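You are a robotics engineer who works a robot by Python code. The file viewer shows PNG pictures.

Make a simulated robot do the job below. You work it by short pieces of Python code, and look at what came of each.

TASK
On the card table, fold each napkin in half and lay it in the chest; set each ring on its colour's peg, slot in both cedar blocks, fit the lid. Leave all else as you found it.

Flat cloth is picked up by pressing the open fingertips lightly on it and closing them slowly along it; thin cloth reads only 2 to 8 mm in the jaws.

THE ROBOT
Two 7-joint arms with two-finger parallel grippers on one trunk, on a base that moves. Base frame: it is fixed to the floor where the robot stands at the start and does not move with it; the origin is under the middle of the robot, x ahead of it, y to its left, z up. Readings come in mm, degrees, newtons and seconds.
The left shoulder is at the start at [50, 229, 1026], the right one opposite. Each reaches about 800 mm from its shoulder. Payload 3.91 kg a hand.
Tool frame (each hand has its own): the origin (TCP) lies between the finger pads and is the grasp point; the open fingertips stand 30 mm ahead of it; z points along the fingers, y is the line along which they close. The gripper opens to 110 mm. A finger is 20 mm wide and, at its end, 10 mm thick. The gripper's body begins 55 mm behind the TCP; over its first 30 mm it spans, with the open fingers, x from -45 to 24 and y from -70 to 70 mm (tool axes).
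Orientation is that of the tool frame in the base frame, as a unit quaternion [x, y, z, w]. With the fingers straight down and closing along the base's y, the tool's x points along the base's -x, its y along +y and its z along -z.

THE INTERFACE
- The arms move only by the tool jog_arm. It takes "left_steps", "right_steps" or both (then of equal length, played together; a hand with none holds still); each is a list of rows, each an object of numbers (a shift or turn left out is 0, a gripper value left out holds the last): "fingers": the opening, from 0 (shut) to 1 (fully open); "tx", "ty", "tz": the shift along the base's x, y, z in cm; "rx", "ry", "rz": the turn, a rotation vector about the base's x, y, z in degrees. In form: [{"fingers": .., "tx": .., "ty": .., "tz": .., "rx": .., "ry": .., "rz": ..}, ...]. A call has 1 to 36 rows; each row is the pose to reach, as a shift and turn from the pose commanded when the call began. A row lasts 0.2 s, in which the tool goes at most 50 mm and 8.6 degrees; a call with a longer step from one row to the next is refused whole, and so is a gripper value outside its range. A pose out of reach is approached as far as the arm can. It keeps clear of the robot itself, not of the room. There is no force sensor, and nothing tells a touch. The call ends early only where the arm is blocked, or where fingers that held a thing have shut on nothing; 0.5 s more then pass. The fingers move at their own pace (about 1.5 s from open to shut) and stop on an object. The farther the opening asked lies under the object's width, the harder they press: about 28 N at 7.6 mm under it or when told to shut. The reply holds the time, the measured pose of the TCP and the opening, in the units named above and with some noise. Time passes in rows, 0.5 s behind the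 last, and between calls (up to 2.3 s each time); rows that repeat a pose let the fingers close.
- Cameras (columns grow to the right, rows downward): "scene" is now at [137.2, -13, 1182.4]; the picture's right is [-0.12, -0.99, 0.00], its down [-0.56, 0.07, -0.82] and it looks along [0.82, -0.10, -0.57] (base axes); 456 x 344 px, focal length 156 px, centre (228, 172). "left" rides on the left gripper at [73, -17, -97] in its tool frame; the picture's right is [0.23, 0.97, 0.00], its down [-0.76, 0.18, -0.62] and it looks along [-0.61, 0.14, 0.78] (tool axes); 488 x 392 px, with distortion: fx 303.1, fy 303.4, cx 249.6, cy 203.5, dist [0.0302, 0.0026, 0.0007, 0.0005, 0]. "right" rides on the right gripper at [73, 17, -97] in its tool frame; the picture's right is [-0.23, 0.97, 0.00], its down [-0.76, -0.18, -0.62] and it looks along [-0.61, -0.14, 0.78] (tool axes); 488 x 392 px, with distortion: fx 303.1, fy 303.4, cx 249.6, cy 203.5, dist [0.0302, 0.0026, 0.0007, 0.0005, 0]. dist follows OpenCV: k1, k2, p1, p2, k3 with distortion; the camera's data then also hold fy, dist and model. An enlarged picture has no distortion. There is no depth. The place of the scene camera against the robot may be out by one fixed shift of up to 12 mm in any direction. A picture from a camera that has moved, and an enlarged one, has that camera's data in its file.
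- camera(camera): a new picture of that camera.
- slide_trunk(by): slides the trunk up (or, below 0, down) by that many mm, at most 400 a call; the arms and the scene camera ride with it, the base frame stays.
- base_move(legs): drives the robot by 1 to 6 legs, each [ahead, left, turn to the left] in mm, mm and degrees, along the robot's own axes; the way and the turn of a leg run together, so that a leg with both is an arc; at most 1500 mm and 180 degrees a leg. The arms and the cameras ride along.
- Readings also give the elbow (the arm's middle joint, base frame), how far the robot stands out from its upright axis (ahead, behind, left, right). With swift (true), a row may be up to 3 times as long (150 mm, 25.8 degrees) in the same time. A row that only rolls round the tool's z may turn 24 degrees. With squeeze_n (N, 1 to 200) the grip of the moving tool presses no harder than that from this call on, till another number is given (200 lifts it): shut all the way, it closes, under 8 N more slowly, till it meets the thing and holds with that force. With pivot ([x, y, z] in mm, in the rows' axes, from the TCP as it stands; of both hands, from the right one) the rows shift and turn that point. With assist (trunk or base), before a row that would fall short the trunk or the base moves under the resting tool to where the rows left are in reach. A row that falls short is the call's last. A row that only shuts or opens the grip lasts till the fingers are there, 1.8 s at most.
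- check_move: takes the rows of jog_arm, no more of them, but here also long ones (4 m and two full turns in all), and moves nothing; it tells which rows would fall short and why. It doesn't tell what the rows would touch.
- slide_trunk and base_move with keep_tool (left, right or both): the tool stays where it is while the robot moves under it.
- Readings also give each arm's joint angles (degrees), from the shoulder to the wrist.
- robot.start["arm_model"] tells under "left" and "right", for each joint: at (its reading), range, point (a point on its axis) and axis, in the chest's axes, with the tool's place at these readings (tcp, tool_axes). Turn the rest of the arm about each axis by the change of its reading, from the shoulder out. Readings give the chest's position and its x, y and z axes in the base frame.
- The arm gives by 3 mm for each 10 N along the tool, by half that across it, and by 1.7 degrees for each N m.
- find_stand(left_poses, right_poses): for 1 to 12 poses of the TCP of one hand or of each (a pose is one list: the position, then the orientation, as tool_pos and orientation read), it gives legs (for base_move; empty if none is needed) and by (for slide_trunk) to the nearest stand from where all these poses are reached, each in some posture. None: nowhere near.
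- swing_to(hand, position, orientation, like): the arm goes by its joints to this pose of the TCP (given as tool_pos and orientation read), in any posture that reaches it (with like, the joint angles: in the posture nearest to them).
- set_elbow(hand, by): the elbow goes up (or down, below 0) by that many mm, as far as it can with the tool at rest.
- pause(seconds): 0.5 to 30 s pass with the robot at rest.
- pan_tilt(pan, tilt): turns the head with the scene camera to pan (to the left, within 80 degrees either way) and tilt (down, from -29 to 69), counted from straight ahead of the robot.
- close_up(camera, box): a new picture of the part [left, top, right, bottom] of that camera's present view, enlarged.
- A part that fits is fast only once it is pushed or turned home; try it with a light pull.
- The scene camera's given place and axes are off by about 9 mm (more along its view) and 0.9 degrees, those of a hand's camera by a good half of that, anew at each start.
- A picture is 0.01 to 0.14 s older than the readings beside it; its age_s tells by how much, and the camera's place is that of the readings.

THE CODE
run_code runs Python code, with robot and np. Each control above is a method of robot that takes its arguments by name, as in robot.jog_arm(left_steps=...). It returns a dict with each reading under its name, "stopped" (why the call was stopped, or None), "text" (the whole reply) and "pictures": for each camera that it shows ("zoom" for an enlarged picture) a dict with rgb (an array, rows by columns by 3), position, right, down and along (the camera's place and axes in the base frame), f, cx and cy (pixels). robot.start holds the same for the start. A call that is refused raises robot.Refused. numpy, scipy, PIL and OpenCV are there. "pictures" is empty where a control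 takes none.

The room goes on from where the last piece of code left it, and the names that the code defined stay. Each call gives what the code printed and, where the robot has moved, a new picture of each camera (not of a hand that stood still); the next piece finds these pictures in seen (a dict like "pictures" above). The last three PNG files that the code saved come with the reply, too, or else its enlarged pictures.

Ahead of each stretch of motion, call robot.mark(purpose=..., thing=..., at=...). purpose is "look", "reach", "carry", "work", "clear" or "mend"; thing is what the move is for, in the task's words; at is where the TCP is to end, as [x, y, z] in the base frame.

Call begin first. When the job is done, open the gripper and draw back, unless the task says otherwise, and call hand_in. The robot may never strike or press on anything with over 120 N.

Request:
begin()

```text
The code runs in /workdir/runs/start0.
time: 0.0
left_tool_pos: [537.2, 209.4, 985.7]
left_orientation: [0.004, 1.0, 0.002, -0.004]
left_grip_width: 110.0
left_joint angles: [114.8, 33.3, -103.2, 74.0, 109.6, -96.9, 39.0]
left_elbow: [297.0, 383.0, 1135.0]
right_tool_pos: [378.8, -172.3, 991.6]
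right_orientation: [-0.001, 1.0, 0.0, 0.003]
right_grip_width: 110.0
right_joint angles: [119.0, 46.6, -94.3, 113.7, -65.2, 97.2, -112.1]
right_elbow: [250.0, -440.2, 1135.1]
trunk travel left (down, up): [-246.0, 257.0]
robot x, y, heading: [2.9, -0.4, 0.0]
stands out: [580.0, 300.0, 450.0, 500.0]
chest position: [0.1, 0.0, 1025.8]
chest axes: [[1.0, 0.0, 0.0], [0.0, 1.0, 0.0], [0.0, 0.0, 1.0]]
head pan, tilt: [-6.9, 34.7]
at 0 s; pictures: scene, right, left
```

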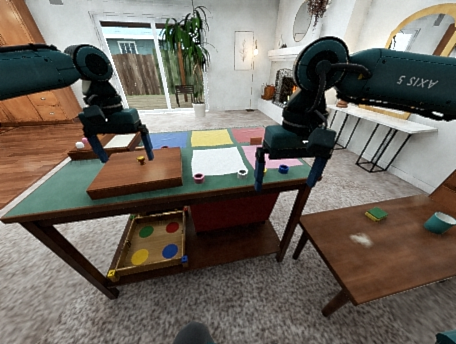

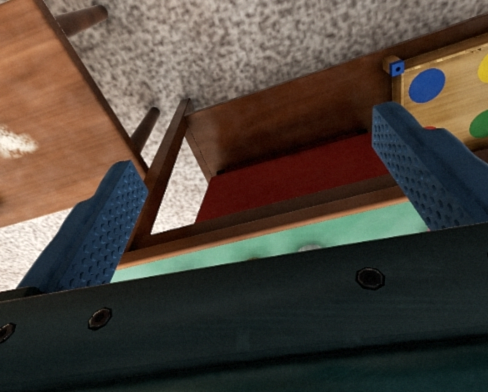

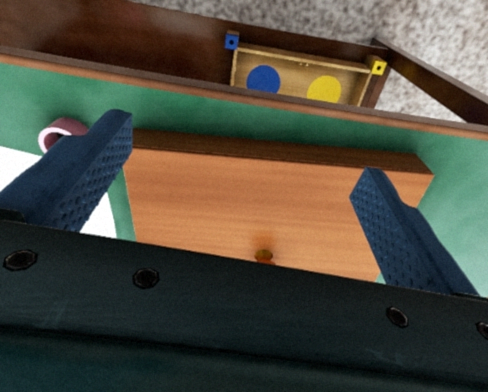

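```python
print(robot.start.keys())
print(robot.start['arm_model'])
for k,v in robot.start['pictures'].items():
    print(k,{a:b for a,b in v.items() if a!='rgb'})
from PIL import Image
def save(p,name):
    Image.fromarray(p['rgb']).save(name)
r=robot.close_up(camera='scene',box=[50,100,190,205]); save(r['pictures']['zoom'],'a.png'); print(r['pictures']['zoom']['rgb'].shape, {a:b for a,b in r['pictures']['zoom'].items() if a!='rgb'})
r=robot.close_up(camera='scene',box=[170,100,310,205]); save(r['pictures']['zoom'],'b.png')
r=robot.close_up(camera='scene',box=[90,190,230,295]); save(r['pictures']['zoom'],'c.png')
```

```text
dict_keys(['stopped', 'text', 'time', 'left_tool_pos', 'left_orientation', 'left_grip_width', 'left_joint angles', 'left_elbow', 'right_tool_pos', 'right_orientation', 'right_grip_width', 'right_joint angles', 'right_elbow', 'trunk travel left (down, up)', 'robot x, y, heading', 'stands out', 'chest position', 'chest axes', 'head pan, tilt', 'pictures', 'arm_model'])
{'left': {'at': [114.85, 33.28, -103.2, 74.0, 109.64, -96.92, 39.04], 'range': [[-66.0, 170.0], [-23.0, 147.0], [-147.0, 147.0], [2.0, 144.0], [-164.0, 164.0], [-115.0, 115.0], [-172.0, 172.0]], 'point': [[50.0, 164.6, 0.0], [50.0, 229.0, 0.0], [120.6, 280.0, 32.7], [296.8, 382.8, 109.2], [381.8, 337.3, 126.8], [538.4, 208.5, 150.0], [538.0, 208.7, 95.0]], 'axis': [[0.0, -1.0, 0.0], [-0.4202, 0.0, 0.9074], [-0.7586, -0.5487, -0.3513], [0.2954, 0.1908, -0.9361], [-0.7673, 0.6312, -0.1135], [-0.6354, -0.7722, 0.0011], [0.0062, -0.0036, 1.0]], 'slides': [False, False, False, False, False, False, False], 'tcp': [537.2, 209.2, -40.0], 'tool_axes': [[-1.0, 0.0072, 0.0062], [0.0072, 1.0, 0.0036], [-0.0062, 0.0036, -1.0]]}, 'right': {'at': [119.03, 46.57, -94.3, 113.67, -65.24, 97.24, -112.15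], 'range': [[-66.0, 170.0], [-23.0, 147.0], [-147.0, 147.0], [2.0, 144.0], [-164.0, 164.0], [-115.0, 115.0], [-172.0, 172.0]], 'point': [[50.0, -164.6, 0.0], [50.0, -229.0, 0.0], [105.9, -296.5, 31.0], [249.7, -440.4, 109.1], [301.8, -360.0, 129.8], [377.7, -172.4, 155.9], [378.0, -172.4, 100.9]], 'axis': [[0.0, -1.0, 0.0], [0.4852, 0.0, -0.8744], [0.6011, -0.7262, 0.3336], [-0.4363, 0.0515, 0.8983], [0.3719, 0.9194, 0.1279], [-0.9268, 0.3756, -0.0054], [0.0057, -0.0003, -1.0]], 'slides': [False, False, False, False, False, False, False], 'tcp': [378.8, -172.4, -34.1], 'tool_axes': [[-1.0, -0.0015, -0.0057], [-0.0015, 1.0, -0.0003], [0.0057, -0.0003, -1.0]]}}
scene {'position': array([ 137.2,  -13. , 1182.4]), 'right': array([-0.1196, -0.9928,  0.    ]), 'down': array([-0.5647,  0.068 , -0.8225]), 'along': array([ 0.8166, -0.0984, -0.5688]), 'f': 156.5, 'cx': 228.0, 'cy': 172.0, 'age_s': 0.022}
right {'position': array([ 306.2, -155.6, 1088.2]), 'right': array([2.274e-01, 9.738e-01, 2.000e-04]), 'down': array([ 0.7576, -0.1771,  0.6283]), 'along': array([ 0.6118, -0.1428, -0.778 ]), 'f': 303.1, 'cx': 249.6, 'cy': 203.5, 'fy': 303.4, 'dist': array([0.0302, 0.0026, 0.0007, 0.0005, 0.    ]), 'model': 'radial', 'age_s': 0.046}
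left {'position': array([ 464.9,  193.4, 1082.8]), 'right': array([-0.2188,  0.9757,  0.004 ]), 'down': array([0.7666, 0.1694, 0.6194]), 'along': array([ 0.6037,  0.1387, -0.785 ]), 'f': 303.1, 'cx': 249.6, 'cy': 203.5, 'fy': 303.4, 'dist': array([0.0302, 0.0026, 0.0007, 0.0005, 0.    ]), 'model': 'radial', 'age_s': 0.045}
(344, 456, 3) {'position': array([ 137.2,  -13. , 1182.4]), 'right': array([-0.1196, -0.9928,  0.    ]), 'down': array([-0.5647,  0.068 , -0.8225]), 'along': array([ 0.8166, -0.0984, -0.5688]), 'f': 509.9, 'cx': 579.8, 'cy': 235.5, 'age_s': 0.022}
at 0 s; pictures: a.png, b.png, c.png
```

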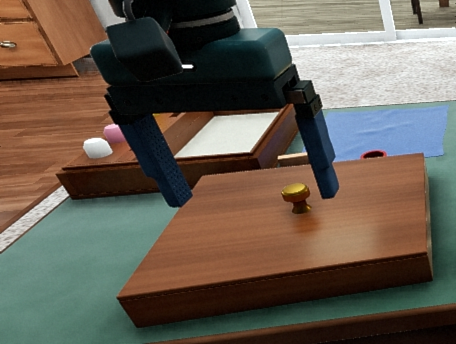

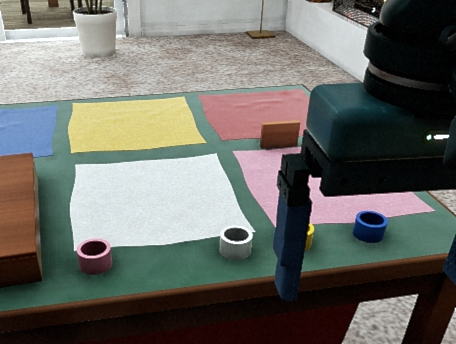

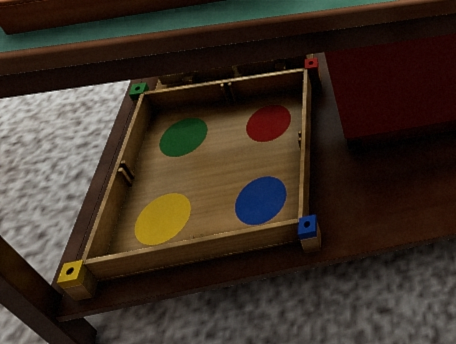

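```python
def zoom(cam,box,name,scale=2):
    r=robot.close_up(camera=cam,box=box); p=r['pictures']['zoom']
    im=Image.fromarray(p['rgb']); im=im.resize((im.width*scale,im.height*scale),Image.LANCZOS); im.save(name); return p
Z={}
Z['s0a']=zoom('scene',[62,118,138,175],'a.png')
Z['s0b']=zoom('scene',[115,118,191,175],'b.png')
Z['s0c']=zoom('scene',[225,115,301,172],'c.png')
```

```text
at 0 s; pictures: a.png, b.png, c.png
```

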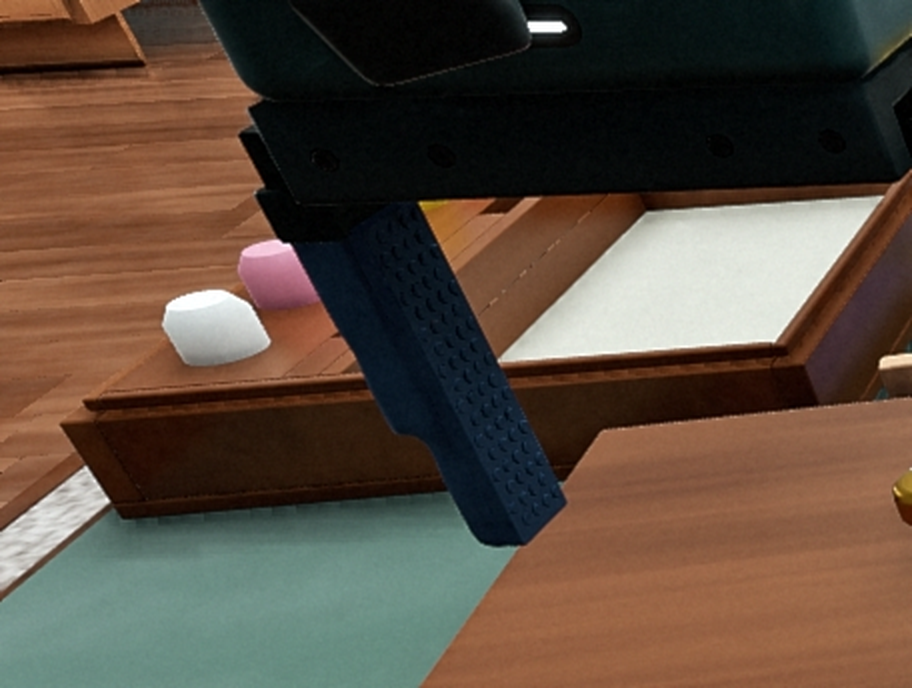

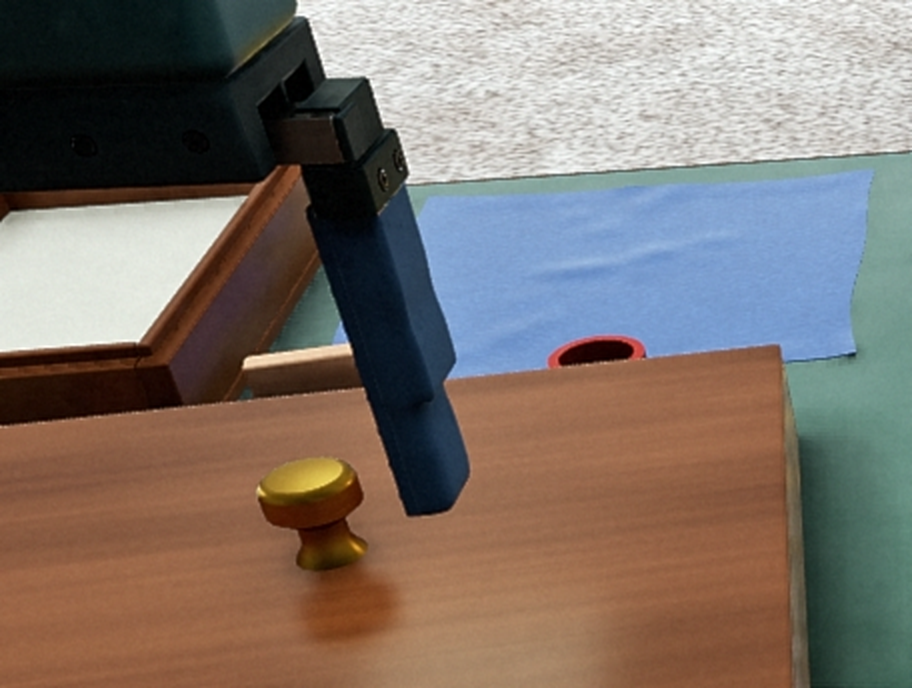

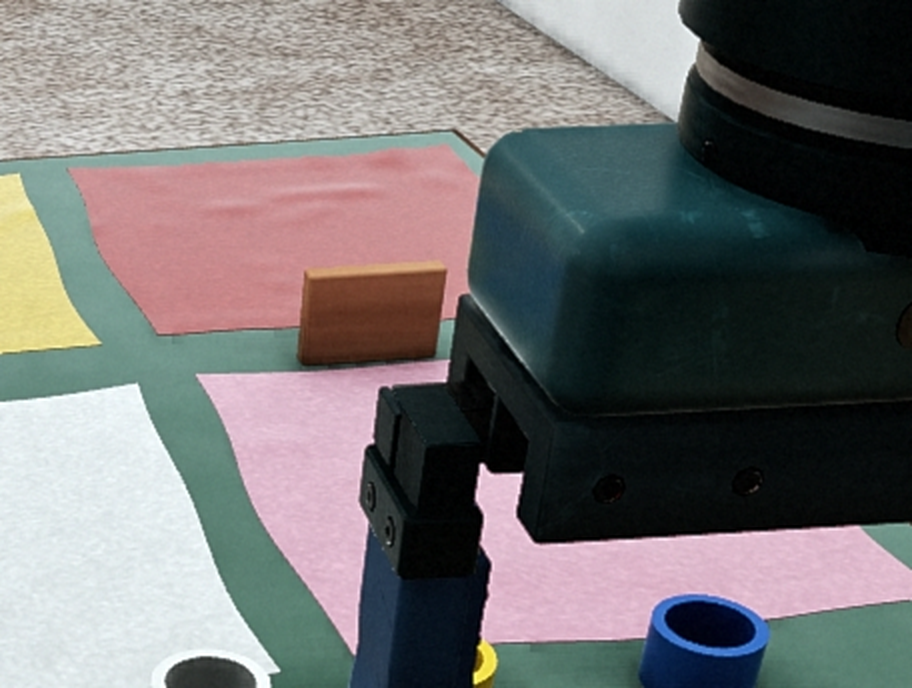

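```python
import cv2
from scipy.spatial.transform import Rotation as Rot
np.set_printoptions(precision=1,suppress=True,linewidth=160)
def ray(p,u,v):
    if 'dist' in p:
        K=np.array([[p['f'],0,p['cx']],[0,p['fy'],p['cy']],[0,0,1]])
        x,y=cv2.undistortPoints(np.array([[[u,v]]],float),K,np.array(p['dist']))[0,0]
    else:
        x=(u-p['cx'])/p['f']; y=(v-p['cy'])/p.get('fy',p['f'])
    d=p['along']+x*p['right']+y*p['down']
    return np.array(p['position'],float),d/np.linalg.norm(d)
def onz(p,u,v,z):
    o,d=ray(p,u,v); return o+d*(z-o[2])/d[2]
def proj(p,P):
    P=np.atleast_2d(P)-p['position']
    c=np.stack([P@p['right'],P@p['down'],P@p['along']],1)
    if 'dist' in p:
        K=np.array([[p['f'],0,p['cx']],[0,p['fy'],p['cy']],[0,0,1]])
        return cv2.projectPoints(c,np.zeros(3),np.zeros(3),K,np.array(p['dist']))[0][:,0]
    return np.stack([p['cx']+p['f']*c[:,0]/c[:,2],p['cy']+p['f']*c[:,1]/c[:,2]],1)
def tri(*obs):
    A=np.zeros((3,3));b=np.zeros(3);rs=[]
    for p,u,v in obs:
        o,d=ray(p,u,v); M=np.eye(3)-np.outer(d,d); A+=M;b+=M@o; rs.append((o,M))
    X=np.linalg.solve(A,b)
    return X,[round(float(np.linalg.norm(M@(X-o))),1) for o,M in rs]
S0=robot.start['pictures']
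Z['s0L']=zoom('scene',[50,100,190,205],'x.png')
Z['s0R']=zoom('scene',[170,100,310,205],'x.png')
print('lid NL top',tri((Z['s0L'],117,298),(S0['left'],433,174)))
print('lid NL bot',tri((Z['s0L'],136,327),(S0['left'],416,154)))
print('knob',tri((Z['s0L'],301,210),(S0['left'],263,254)))
Z['l0a']=zoom('left',[0,60,200,220],'a.png')
Z['l0b']=zoom('left',[280,90,480,250],'b.png')
Z['r0a']=zoom('right',[80,160,380,400-8],'c.png')
```

```text
lid NL top (array([582.7, 405.9, 833.3]), [2.9, 2.9])
lid NL bot (array([583. , 407.2, 792.4]), [2.6, 2.6])
knob (array([711.8, 265.3, 849.4]), [0.1, 0.1])
at 0 s; pictures: a.png, b.png, c.png
```

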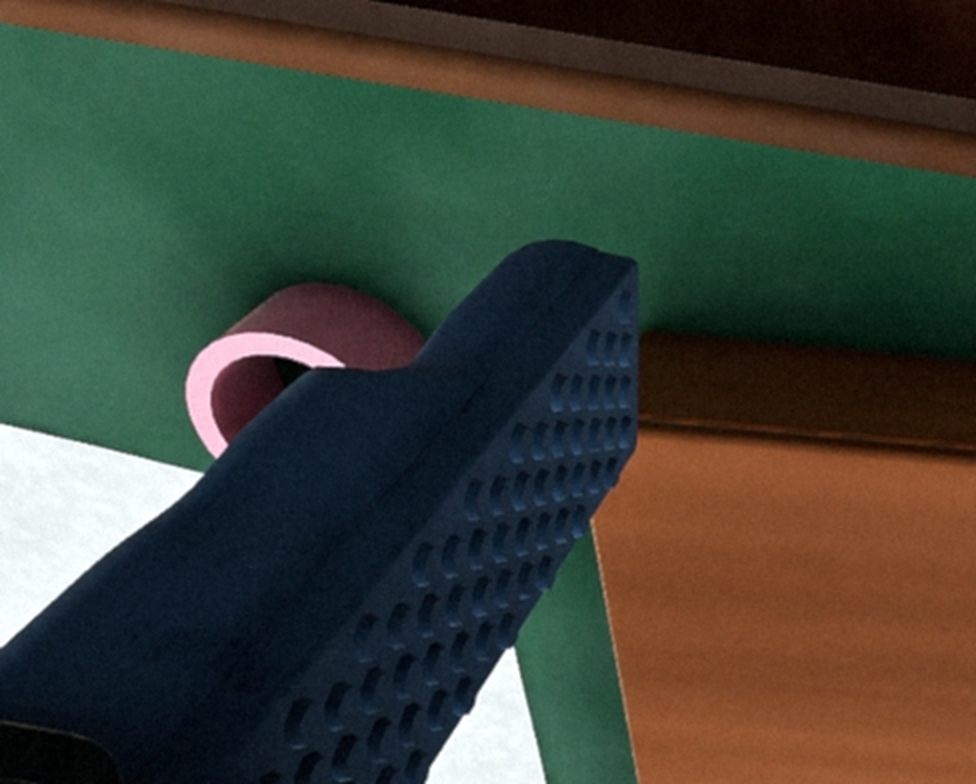

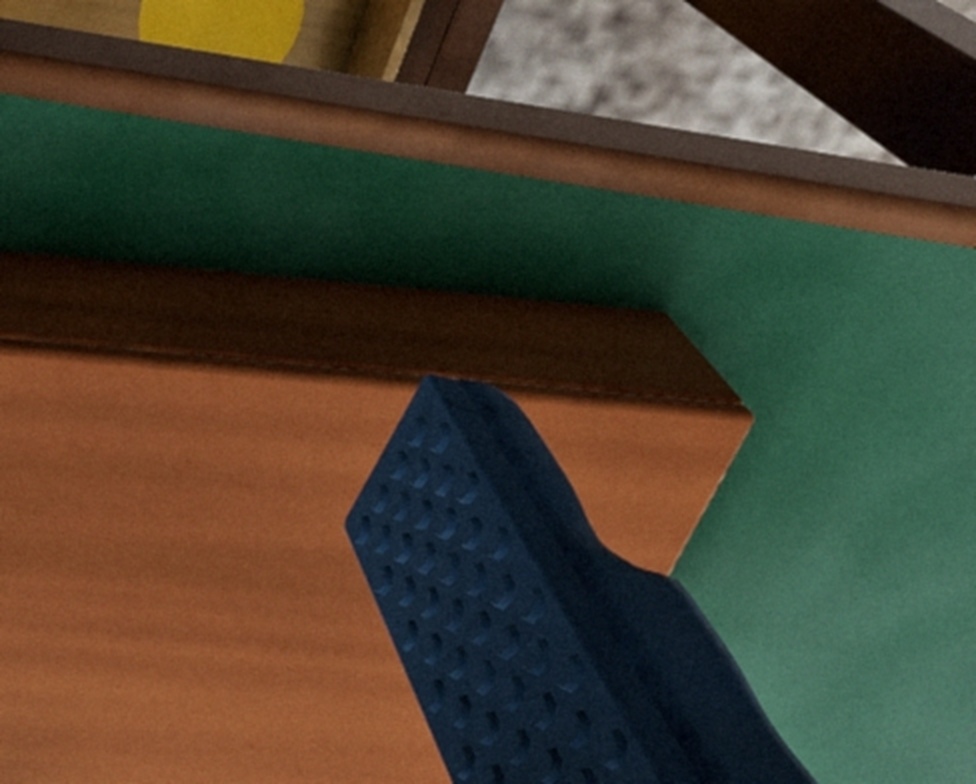

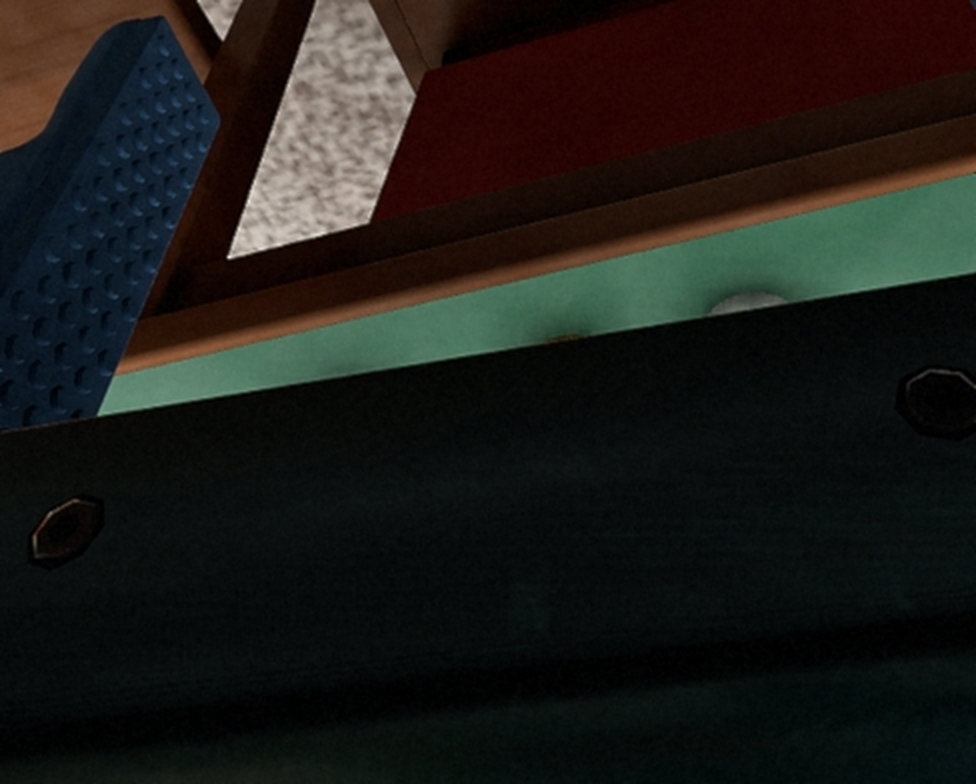

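```python
from PIL import ImageDraw
def ortho(ps,z,xr,yr,name,res=1.0,grid=50,marks=None):
    # image: up = +x, left = +y
    xs=np.arange(xr[1],xr[0],-res); ys=np.arange(yr[1],yr[0],-res)
    X,Y=np.meshgrid(xs,ys,indexing='ij')
    P=np.stack([X.ravel(),Y.ravel(),np.full(X.size,z)],1)
    out=np.zeros(X.shape+(3,),np.uint8)
    if isinstance(ps,dict): ps=[ps]
    for p in ps:
        Q=P-p['position']; c=np.stack([Q@p['right'],Q@p['down'],Q@p['along']],1)
        x=c[:,0]/c[:,2]; y=c[:,1]/c[:,2]
        if 'dist' in p:
            k1,k2,p1,p2,k3=p['dist']; r2=x*x+y*y; s=1+k1*r2+k2*r2*r2
            x,y=x*s+2*p1*x*y+p2*(r2+2*x*x), y*s+p1*(r2+2*y*y)+2*p2*x*y
        u=(p['cx']+p['f']*x).reshape(X.shape).astype(np.float32); v=(p['cy']+p.get('fy',p['f'])*y).reshape(X.shape).astype(np.float32)
        h,w=p['rgb'].shape[:2]
        ok=(u>=0)&(u<=w-1)&(v>=0)&(v<=h-1)&(c[:,2].reshape(X.shape)>0)
        im=cv2.remap(np.ascontiguousarray(p['rgb']),u,v,cv2.INTER_CUBIC)
        out[ok]=im[ok]
    im=Image.fromarray(out); d=ImageDraw.Draw(im,'RGBA')
    if grid:
        for x in np.arange(np.ceil(xr[0]/grid)*grid,xr[1],grid):
            r=(xr[1]-x)/res; d.line([(0,r),(im.width,r)],fill=(255,255,255,70)); d.text((2,r),'%d'%x,fill=(255,255,0,255))
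        for y in np.arange(np.ceil(yr[0]/grid)*grid,yr[1],grid):
            r=(yr[1]-y)/res; d.line([(r,0),(r,im.height)],fill=(255,255,255,70)); d.text((r+2,2),'%d'%y,fill=(255,255,0,255))
    for m in (marks or []):
        a=(yr[1]-m[1])/res; b=(xr[1]-m[0])/res
        d.line([(a-5,b),(a+5,b)],fill=(255,0,0,255)); d.line([(a,b-5),(a,b+5)],fill=(255,0,0,255))
    if name: im.save(name)
    return out
ortho([S0['scene'],Z['s0L'],Z['s0R'],Z['s0a'],Z['s0b'],Z['s0c']],795,(450,1450),(-650,850),'a.png',res=1.3,grid=100)
```

```text
at 0 s; pictures: a.png
```

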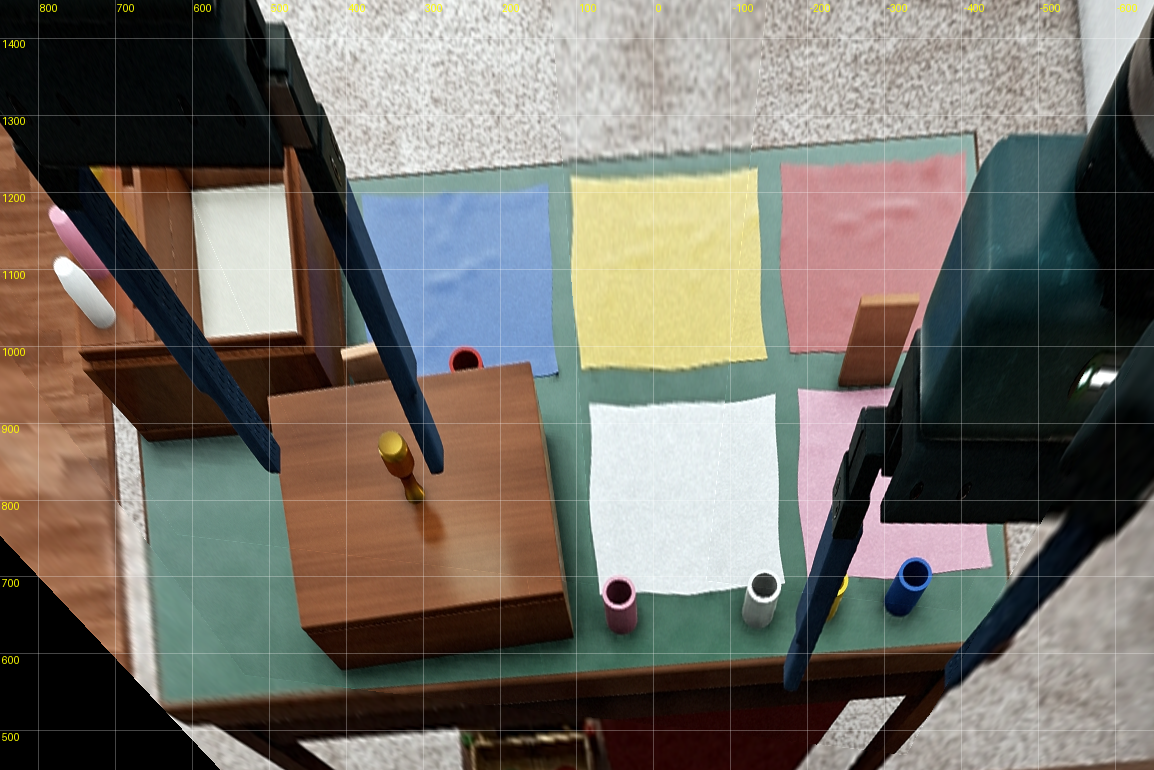

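```python
import time
def save2(p,name,s=2):
    im=Image.fromarray(p['rgb']); im.resize((im.width*s,im.height*s),Image.LANCZOS).save(name)
robot.mark(purpose='look',thing='the floor round the card table',at=[537,209,986])
t=time.time()
r=robot.pan_tilt(pan=45,tilt=60); print(r['text']); print(time.time()-t)
P1=robot.camera(camera='scene')['pictures']['scene']; save2(P1,'a.png')
```

```text
time: 1.6
left_tool_pos: [537.2, 209.4, 985.7]
left_orientation: [0.004, 1.0, 0.002, -0.004]
left_grip_width: 110.0
left_joint angles: [114.8, 33.3, -103.2, 74.0, 109.6, -96.9, 39.0]
left_elbow: [297.0, 383.0, 1135.0]
right_tool_pos: [378.8, -172.3, 991.6]
right_orientation: [-0.001, 1.0, 0.0, 0.003]
right_grip_width: 110.0
right_joint angles: [119.0, 46.6, -94.3, 113.7, -65.2, 97.2, -112.2]
right_elbow: [250.0, -440.2, 1135.1]
trunk travel left (down, up): [-246.0, 257.0]
robot x, y, heading: [2.9, -0.4, 0.0]
stands out: [580.0, 300.0, 450.0, 500.0]
chest position: [0.1, 0.0, 1025.8]
chest axes: [[1.0, 0.0, 0.0], [0.0, 1.0, 0.0], [0.0, 0.0, 1.0]]
head pan, tilt: [45.0, 60.1]
0.42894697189331055
at 2 s; pictures: scene, a.png
```

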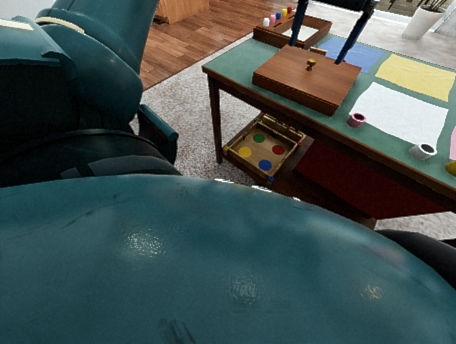

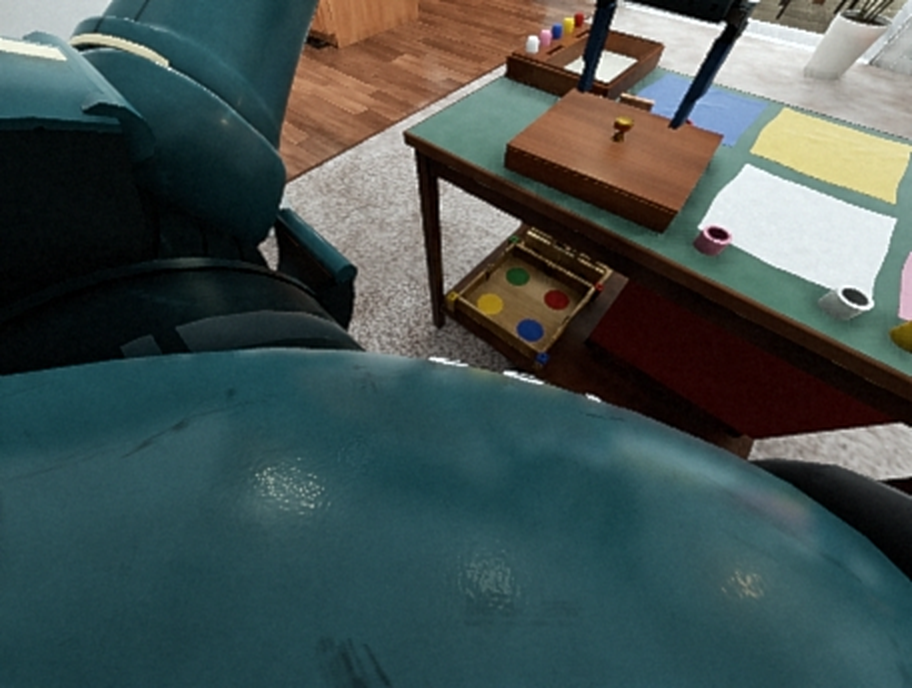

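```python
Z['s1a']=zoom('scene',[245,0,335,68],'a.png')
Z['s1b']=zoom('scene',[120,0,340,166],'b.png')
print(P1['position'],P1['along'])
for uv in [(299,215),(356,304),(456,190)]:
    print([onz(S0['scene'],*uv,z) for z in (400,450,500)])
print('legs',onz(S0['scene'],115,297,0),onz(S0['scene'],279,261,0),onz(S0['scene'],326,316,0),onz(S0['scene'],295,258,0))
print('leg from P1',onz(P1,220,163,0))
```

```text
[  85.2   55.8 1140.1] [ 0.4  0.4 -0.9]
[array([ 734.9, -534.9,  400. ]), array([ 696.7, -501.5,  450. ]), array([ 658.5, -468.2,  500. ])]
[array([ 287.5, -541.6,  400. ]), array([ 277.9, -507.9,  450. ]), array([ 268.3, -474.1,  500. ])]
[array([  818.2, -1825.7,   400. ]), array([  774.7, -1709.8,   450. ]), array([  731.1, -1594. ,   500. ])]
legs [573.1 636.    0. ] [ 657.9 -450.2    0. ] [ 335.3 -599.5    0. ] [ 664.3 -576.     0. ]
leg from P1 [564.1 632.3   0. ]
at 2 s; pictures: a.png, b.png
```

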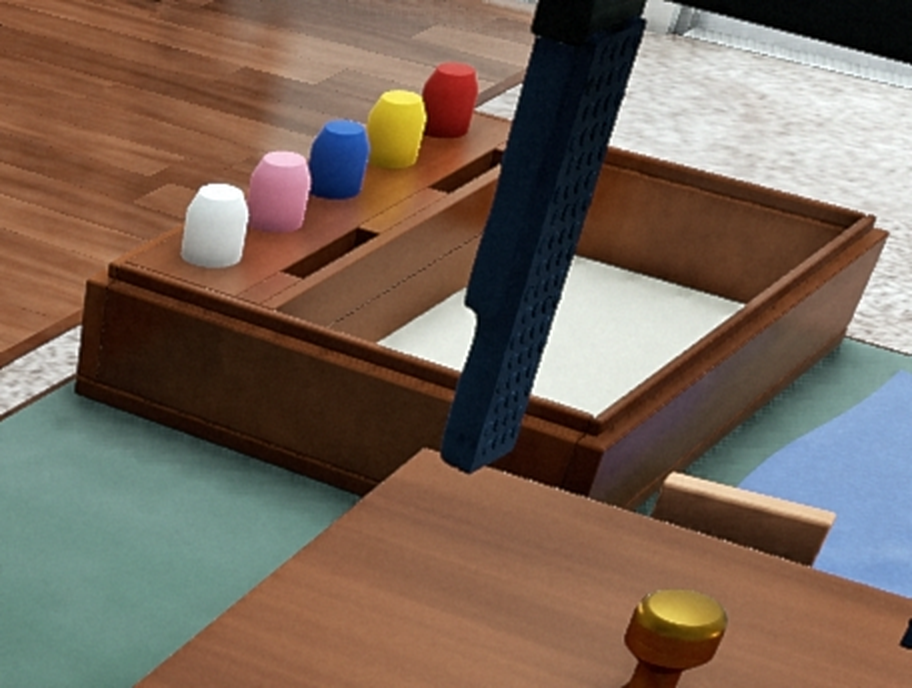

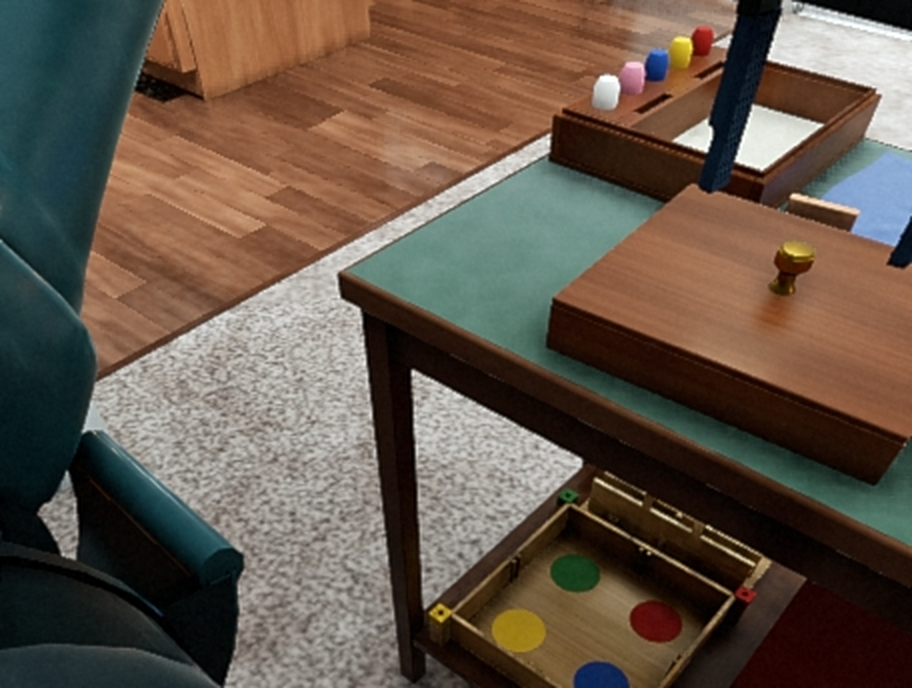

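```python
ZT=795
p=Z['s1a']
def q(p,u,v,z,s=2): return onz(p,u/s,v/s,z)
NLb=q(p,76,392,ZT); FRb=q(p,846,342,ZT); print(NLb,FRb)
for z in (845,850,855,860,865): print(z,q(p,87,281,z),q(p,603,448,z),q(p,888,232,z))
print('from s0', q(Z['s0a'],122,518,ZT), [q(Z['s0a'],62,424,z) for z in (850,860)])
zz=862
ortho([Z['s1a']],zz,(800,1250),(330,750),'a.png',res=0.5,grid=50)
ortho([Z['s1b']],ZT,(450,1250),(50,950),'b.png',res=1,grid=50)
print(robot.find_stand(left_poses=[[810,60,825,0,1,0,0]],right_poses=[[810,-120,825,0,1,0,0]]))
```

```text
[854.  651.4 795. ] [1175.9  410.7  795. ]
845 [833.7 636.4 845. ] [854.3 380.6 845. ] [1146.5  404.   845. ]
850 [821.  626.5 850. ] [841.3 375.1 850. ] [1128.5  398.1  850. ]
855 [808.3 616.7 855. ] [828.3 369.6 855. ] [1110.6  392.2  855. ]
860 [795.6 606.8 860. ] [815.2 364.1 860. ] [1092.6  386.3  860. ]
865 [783. 597. 865.] [802.2 358.6 865. ] [1074.6  380.4  865. ]
from s0 [876.6 658.1 795. ] [array([849.9, 633.3, 850. ]), array([828.5, 613.8, 860. ])]
{'stopped': None, 'text': 'legs: [[300.0, -150.0, 0.0]]\nby: 0.0', 'legs': [[300.0, -150.0, 0.0]], 'by': 0.0, 'pictures': {}}
at 2 s; pictures: scene, a.png, b.png
```

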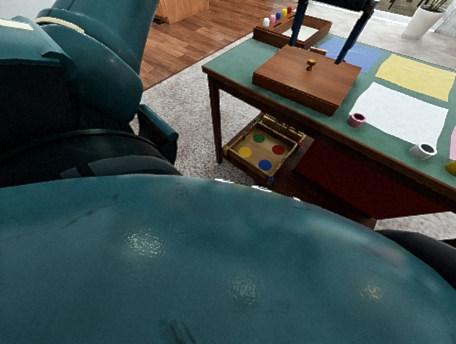

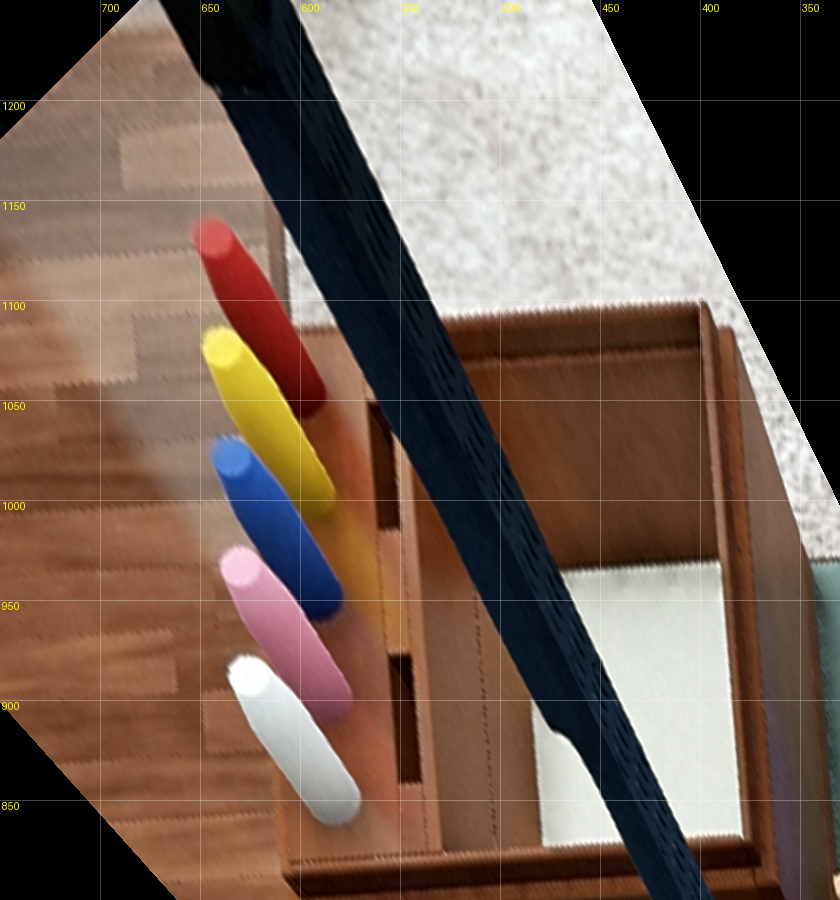

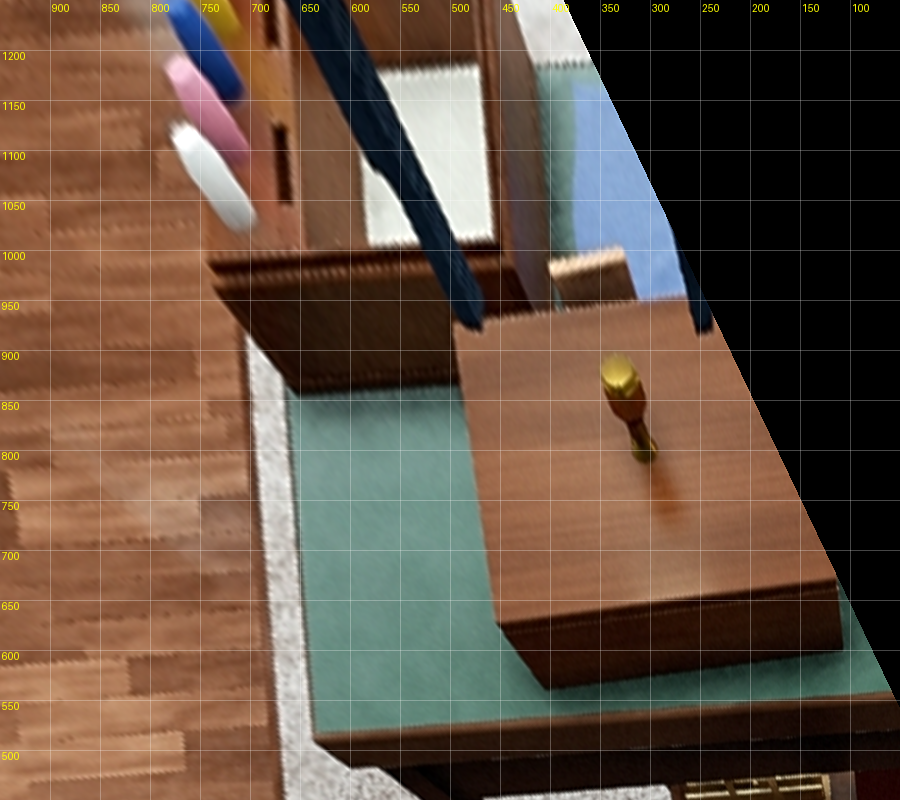

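```python
robot.mark(purpose='look',thing='the gap between base and card table',at=[537,209,986])
r=robot.pan_tilt(pan=0,tilt=46)
P2=robot.camera(camera='scene')['pictures']['scene']; save2(P2,'a.png'); print(P2['position'])
Z['s2a']=zoom('scene',[120,200,311,344],'b.png')
```

```text
[ 127.     0.2 1161.8]
at 3 s; pictures: scene, a.png, b.png
```

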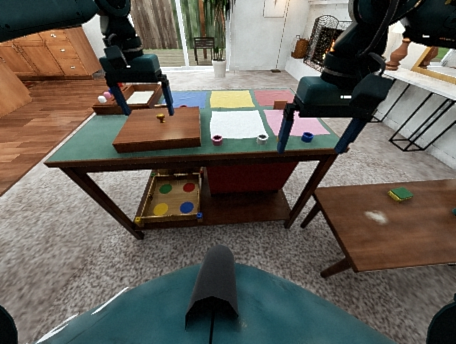

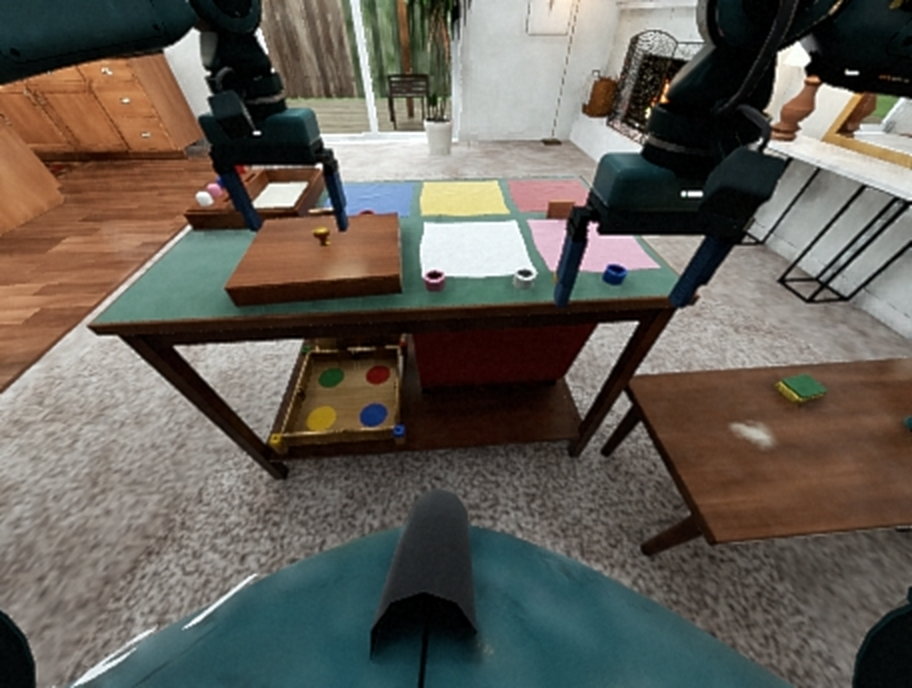

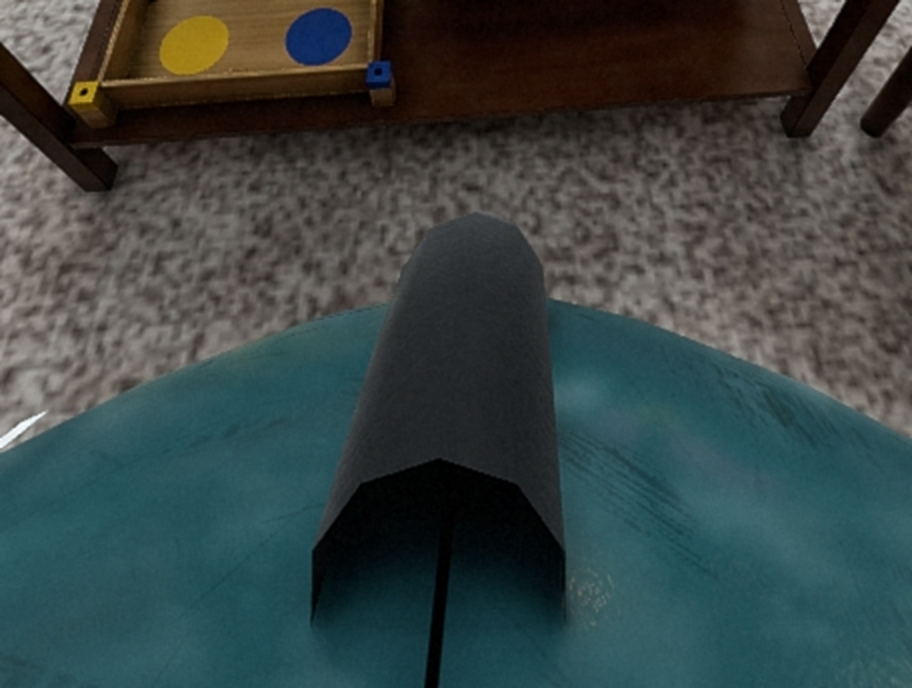

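```python
def Rdown(yaw):
    # fingers down; yaw=0: tool x along -X, y along +Y
    return Rot.from_euler('z',yaw,degrees=True)*Rot.from_quat([0,1,0,0])
def pose(p,R): return list(map(float,p))+list(map(float,R.as_quat()))
for nm,c in dict(white=(805,-35),pink=(822,-310),yellow=(1100,-15),red=(1120,-290),blue=(1080,260)).items():
    L=pose((c[0]-6,c[1]+85,823),Rdown(-86)); R_=pose((c[0]+6,c[1]-85,823),Rdown(94))
    print(nm,robot.find_stand(left_poses=[L],right_poses=[R_])['text'].replace('\n',' '))
for x in (800,850,900,950,1000):
    print(x,robot.find_stand(left_poses=[pose((x,100,823),Rdown(0))])['text'].replace('\n',' '))
```

```text
white legs: [[300.0, -150.0, 0.0], [0.0, 0.0, 15.0]] by: 0.0
pink legs: [[300.0, -225.0, 0.0]] by: 0.0
yellow legs: None by: None
red legs: [[1050.0, -750.0, 0.0], [0.0, 0.0, 60.0]] by: 0.0
blue legs: None by: None
800 legs: [[225.0, 0.0, 0.0], [0.0, 0.0, -15.0]] by: 0.0
850 legs: [[225.0, 0.0, 0.0], [0.0, 0.0, -30.0]] by: 0.0
900 legs: [[300.0, -150.0, 0.0], [0.0, 0.0, -15.0]] by: 0.0
950 legs: [[300.0, -150.0, 0.0], [0.0, 0.0, -30.0]] by: 0.0
1000 legs: [[300.0, -150.0, 0.0], [0.0, 0.0, -60.0]] by: 0.0
at 3 s; pictures: scene
```

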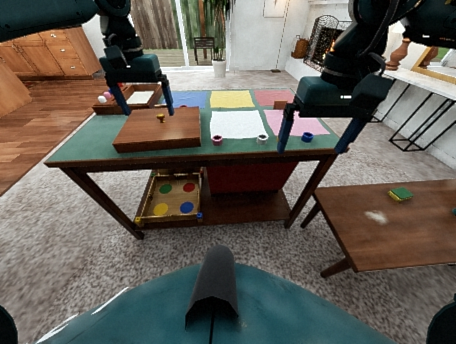

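```python
from scipy.spatial.transform import Slerp
from scipy.interpolate import PchipInterpolator
ST={'r':r}
CMD={}
LOG=[]
def upd(r,sync=('left','right')):
    ST['r']=r; LOG.append({k:v for k,v in r.items() if k not in('pictures',)})
    for h in sync: CMD[h]=(np.array(r[h+'_tool_pos'],float),Rot.from_quat(r[h+'_orientation']))
    return r
def meas(h): r=ST['r']; return np.array(r[h+'_tool_pos'],float),Rot.from_quat(r[h+'_orientation'])
def brief(r=None):
    r=r or ST['r']
    for h in('left','right'):
        R=Rot.from_quat(r[h+'_orientation']).as_matrix()
        print(h,np.array(r[h+'_tool_pos']),'yaw %.1f'%np.degrees(np.arctan2(-R[1,0],-R[0,0])),'z',np.round(R[:,2],3).tolist(),'w',r[h+'_grip_width'],'J',np.round(r[h+'_joint angles']).astype(int).tolist(),'elb',r[h+'_elbow'])
    print('t',r['time'],'base',r['robot x, y, heading'],'chest',r['chest position'],'out',r['stands out'],'stopped',r['stopped'])
upd(r)
robot.mark(purpose='reach',thing='white napkin',at=[803,41,825])
r=upd(robot.base_move(legs=[[248,-85,3.5]])); print(r['text'])
P3=robot.camera(camera='scene')['pictures']['scene']; save2(P3,'a.png')
```

```text
time: 5.2
left_tool_pos: [775.6, 165.0, 986.0]
left_orientation: [-0.026, 1.0, 0.001, -0.004]
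left_grip_width: 110.0
left_joint angles: [114.8, 33.3, -103.2, 74.0, 109.6, -96.9, 39.0]
left_elbow: [525.1, 324.2, 1135.1]
right_tool_pos: [639.8, -225.3, 991.8]
right_orientation: [-0.03, 1.0, 0.0, 0.003]
right_grip_width: 110.0
right_joint angles: [119.0, 46.6, -94.3, 113.7, -65.2, 97.2, -112.1]
right_elbow: [527.2, -500.9, 1135.0]
trunk travel left (down, up): [-246.0, 257.0]
robot x, y, heading: [250.6, -73.1, 3.3]
stands out: [580.0, 300.0, 450.0, 500.0]
chest position: [251.7, -76.1, 1026.0]
chest axes: [[0.9982, 0.0596, -0.0002], [-0.0596, 0.9982, 0.0], [0.0002, 0.0, 1.0]]
head pan, tilt: [0.1, 46.1]
at 5 s; pictures: scene, right, left, a.png
```

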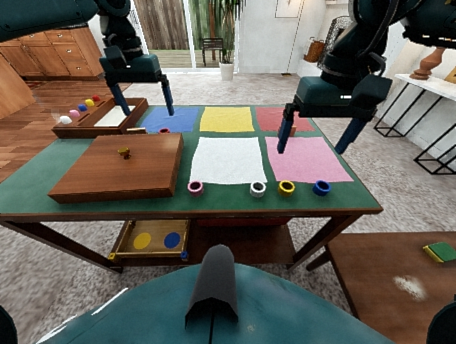

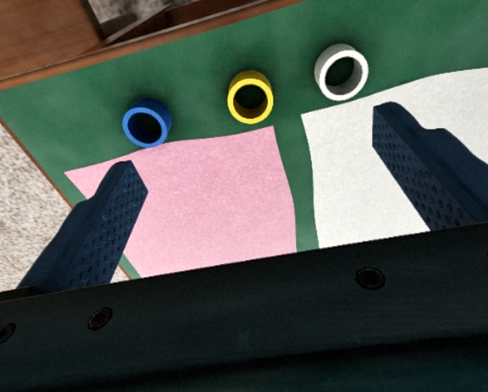

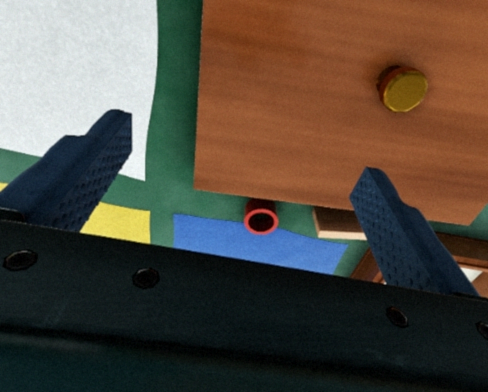

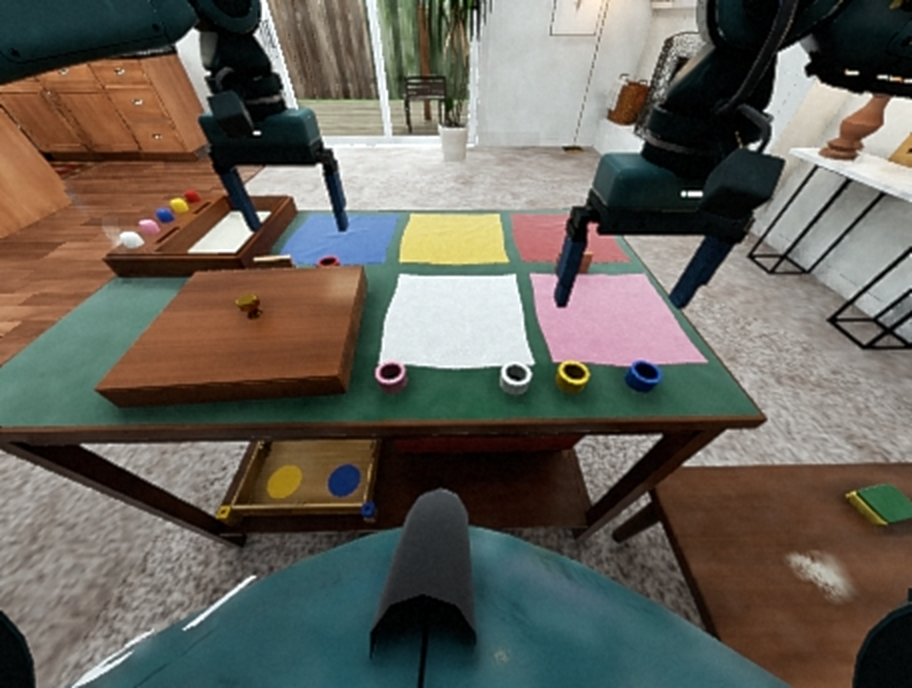

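```python
V3=dict(seen)
Z['s3a']=zoom('scene',[175,120,290,207],'a.png')
Z['r3a']=zoom('right',[200,20,400,180],'b.png')
Z['l3a']=zoom('left',[110,130,330,307],'c.png')
```

```text
at 5 s; pictures: a.png, b.png, c.png
```

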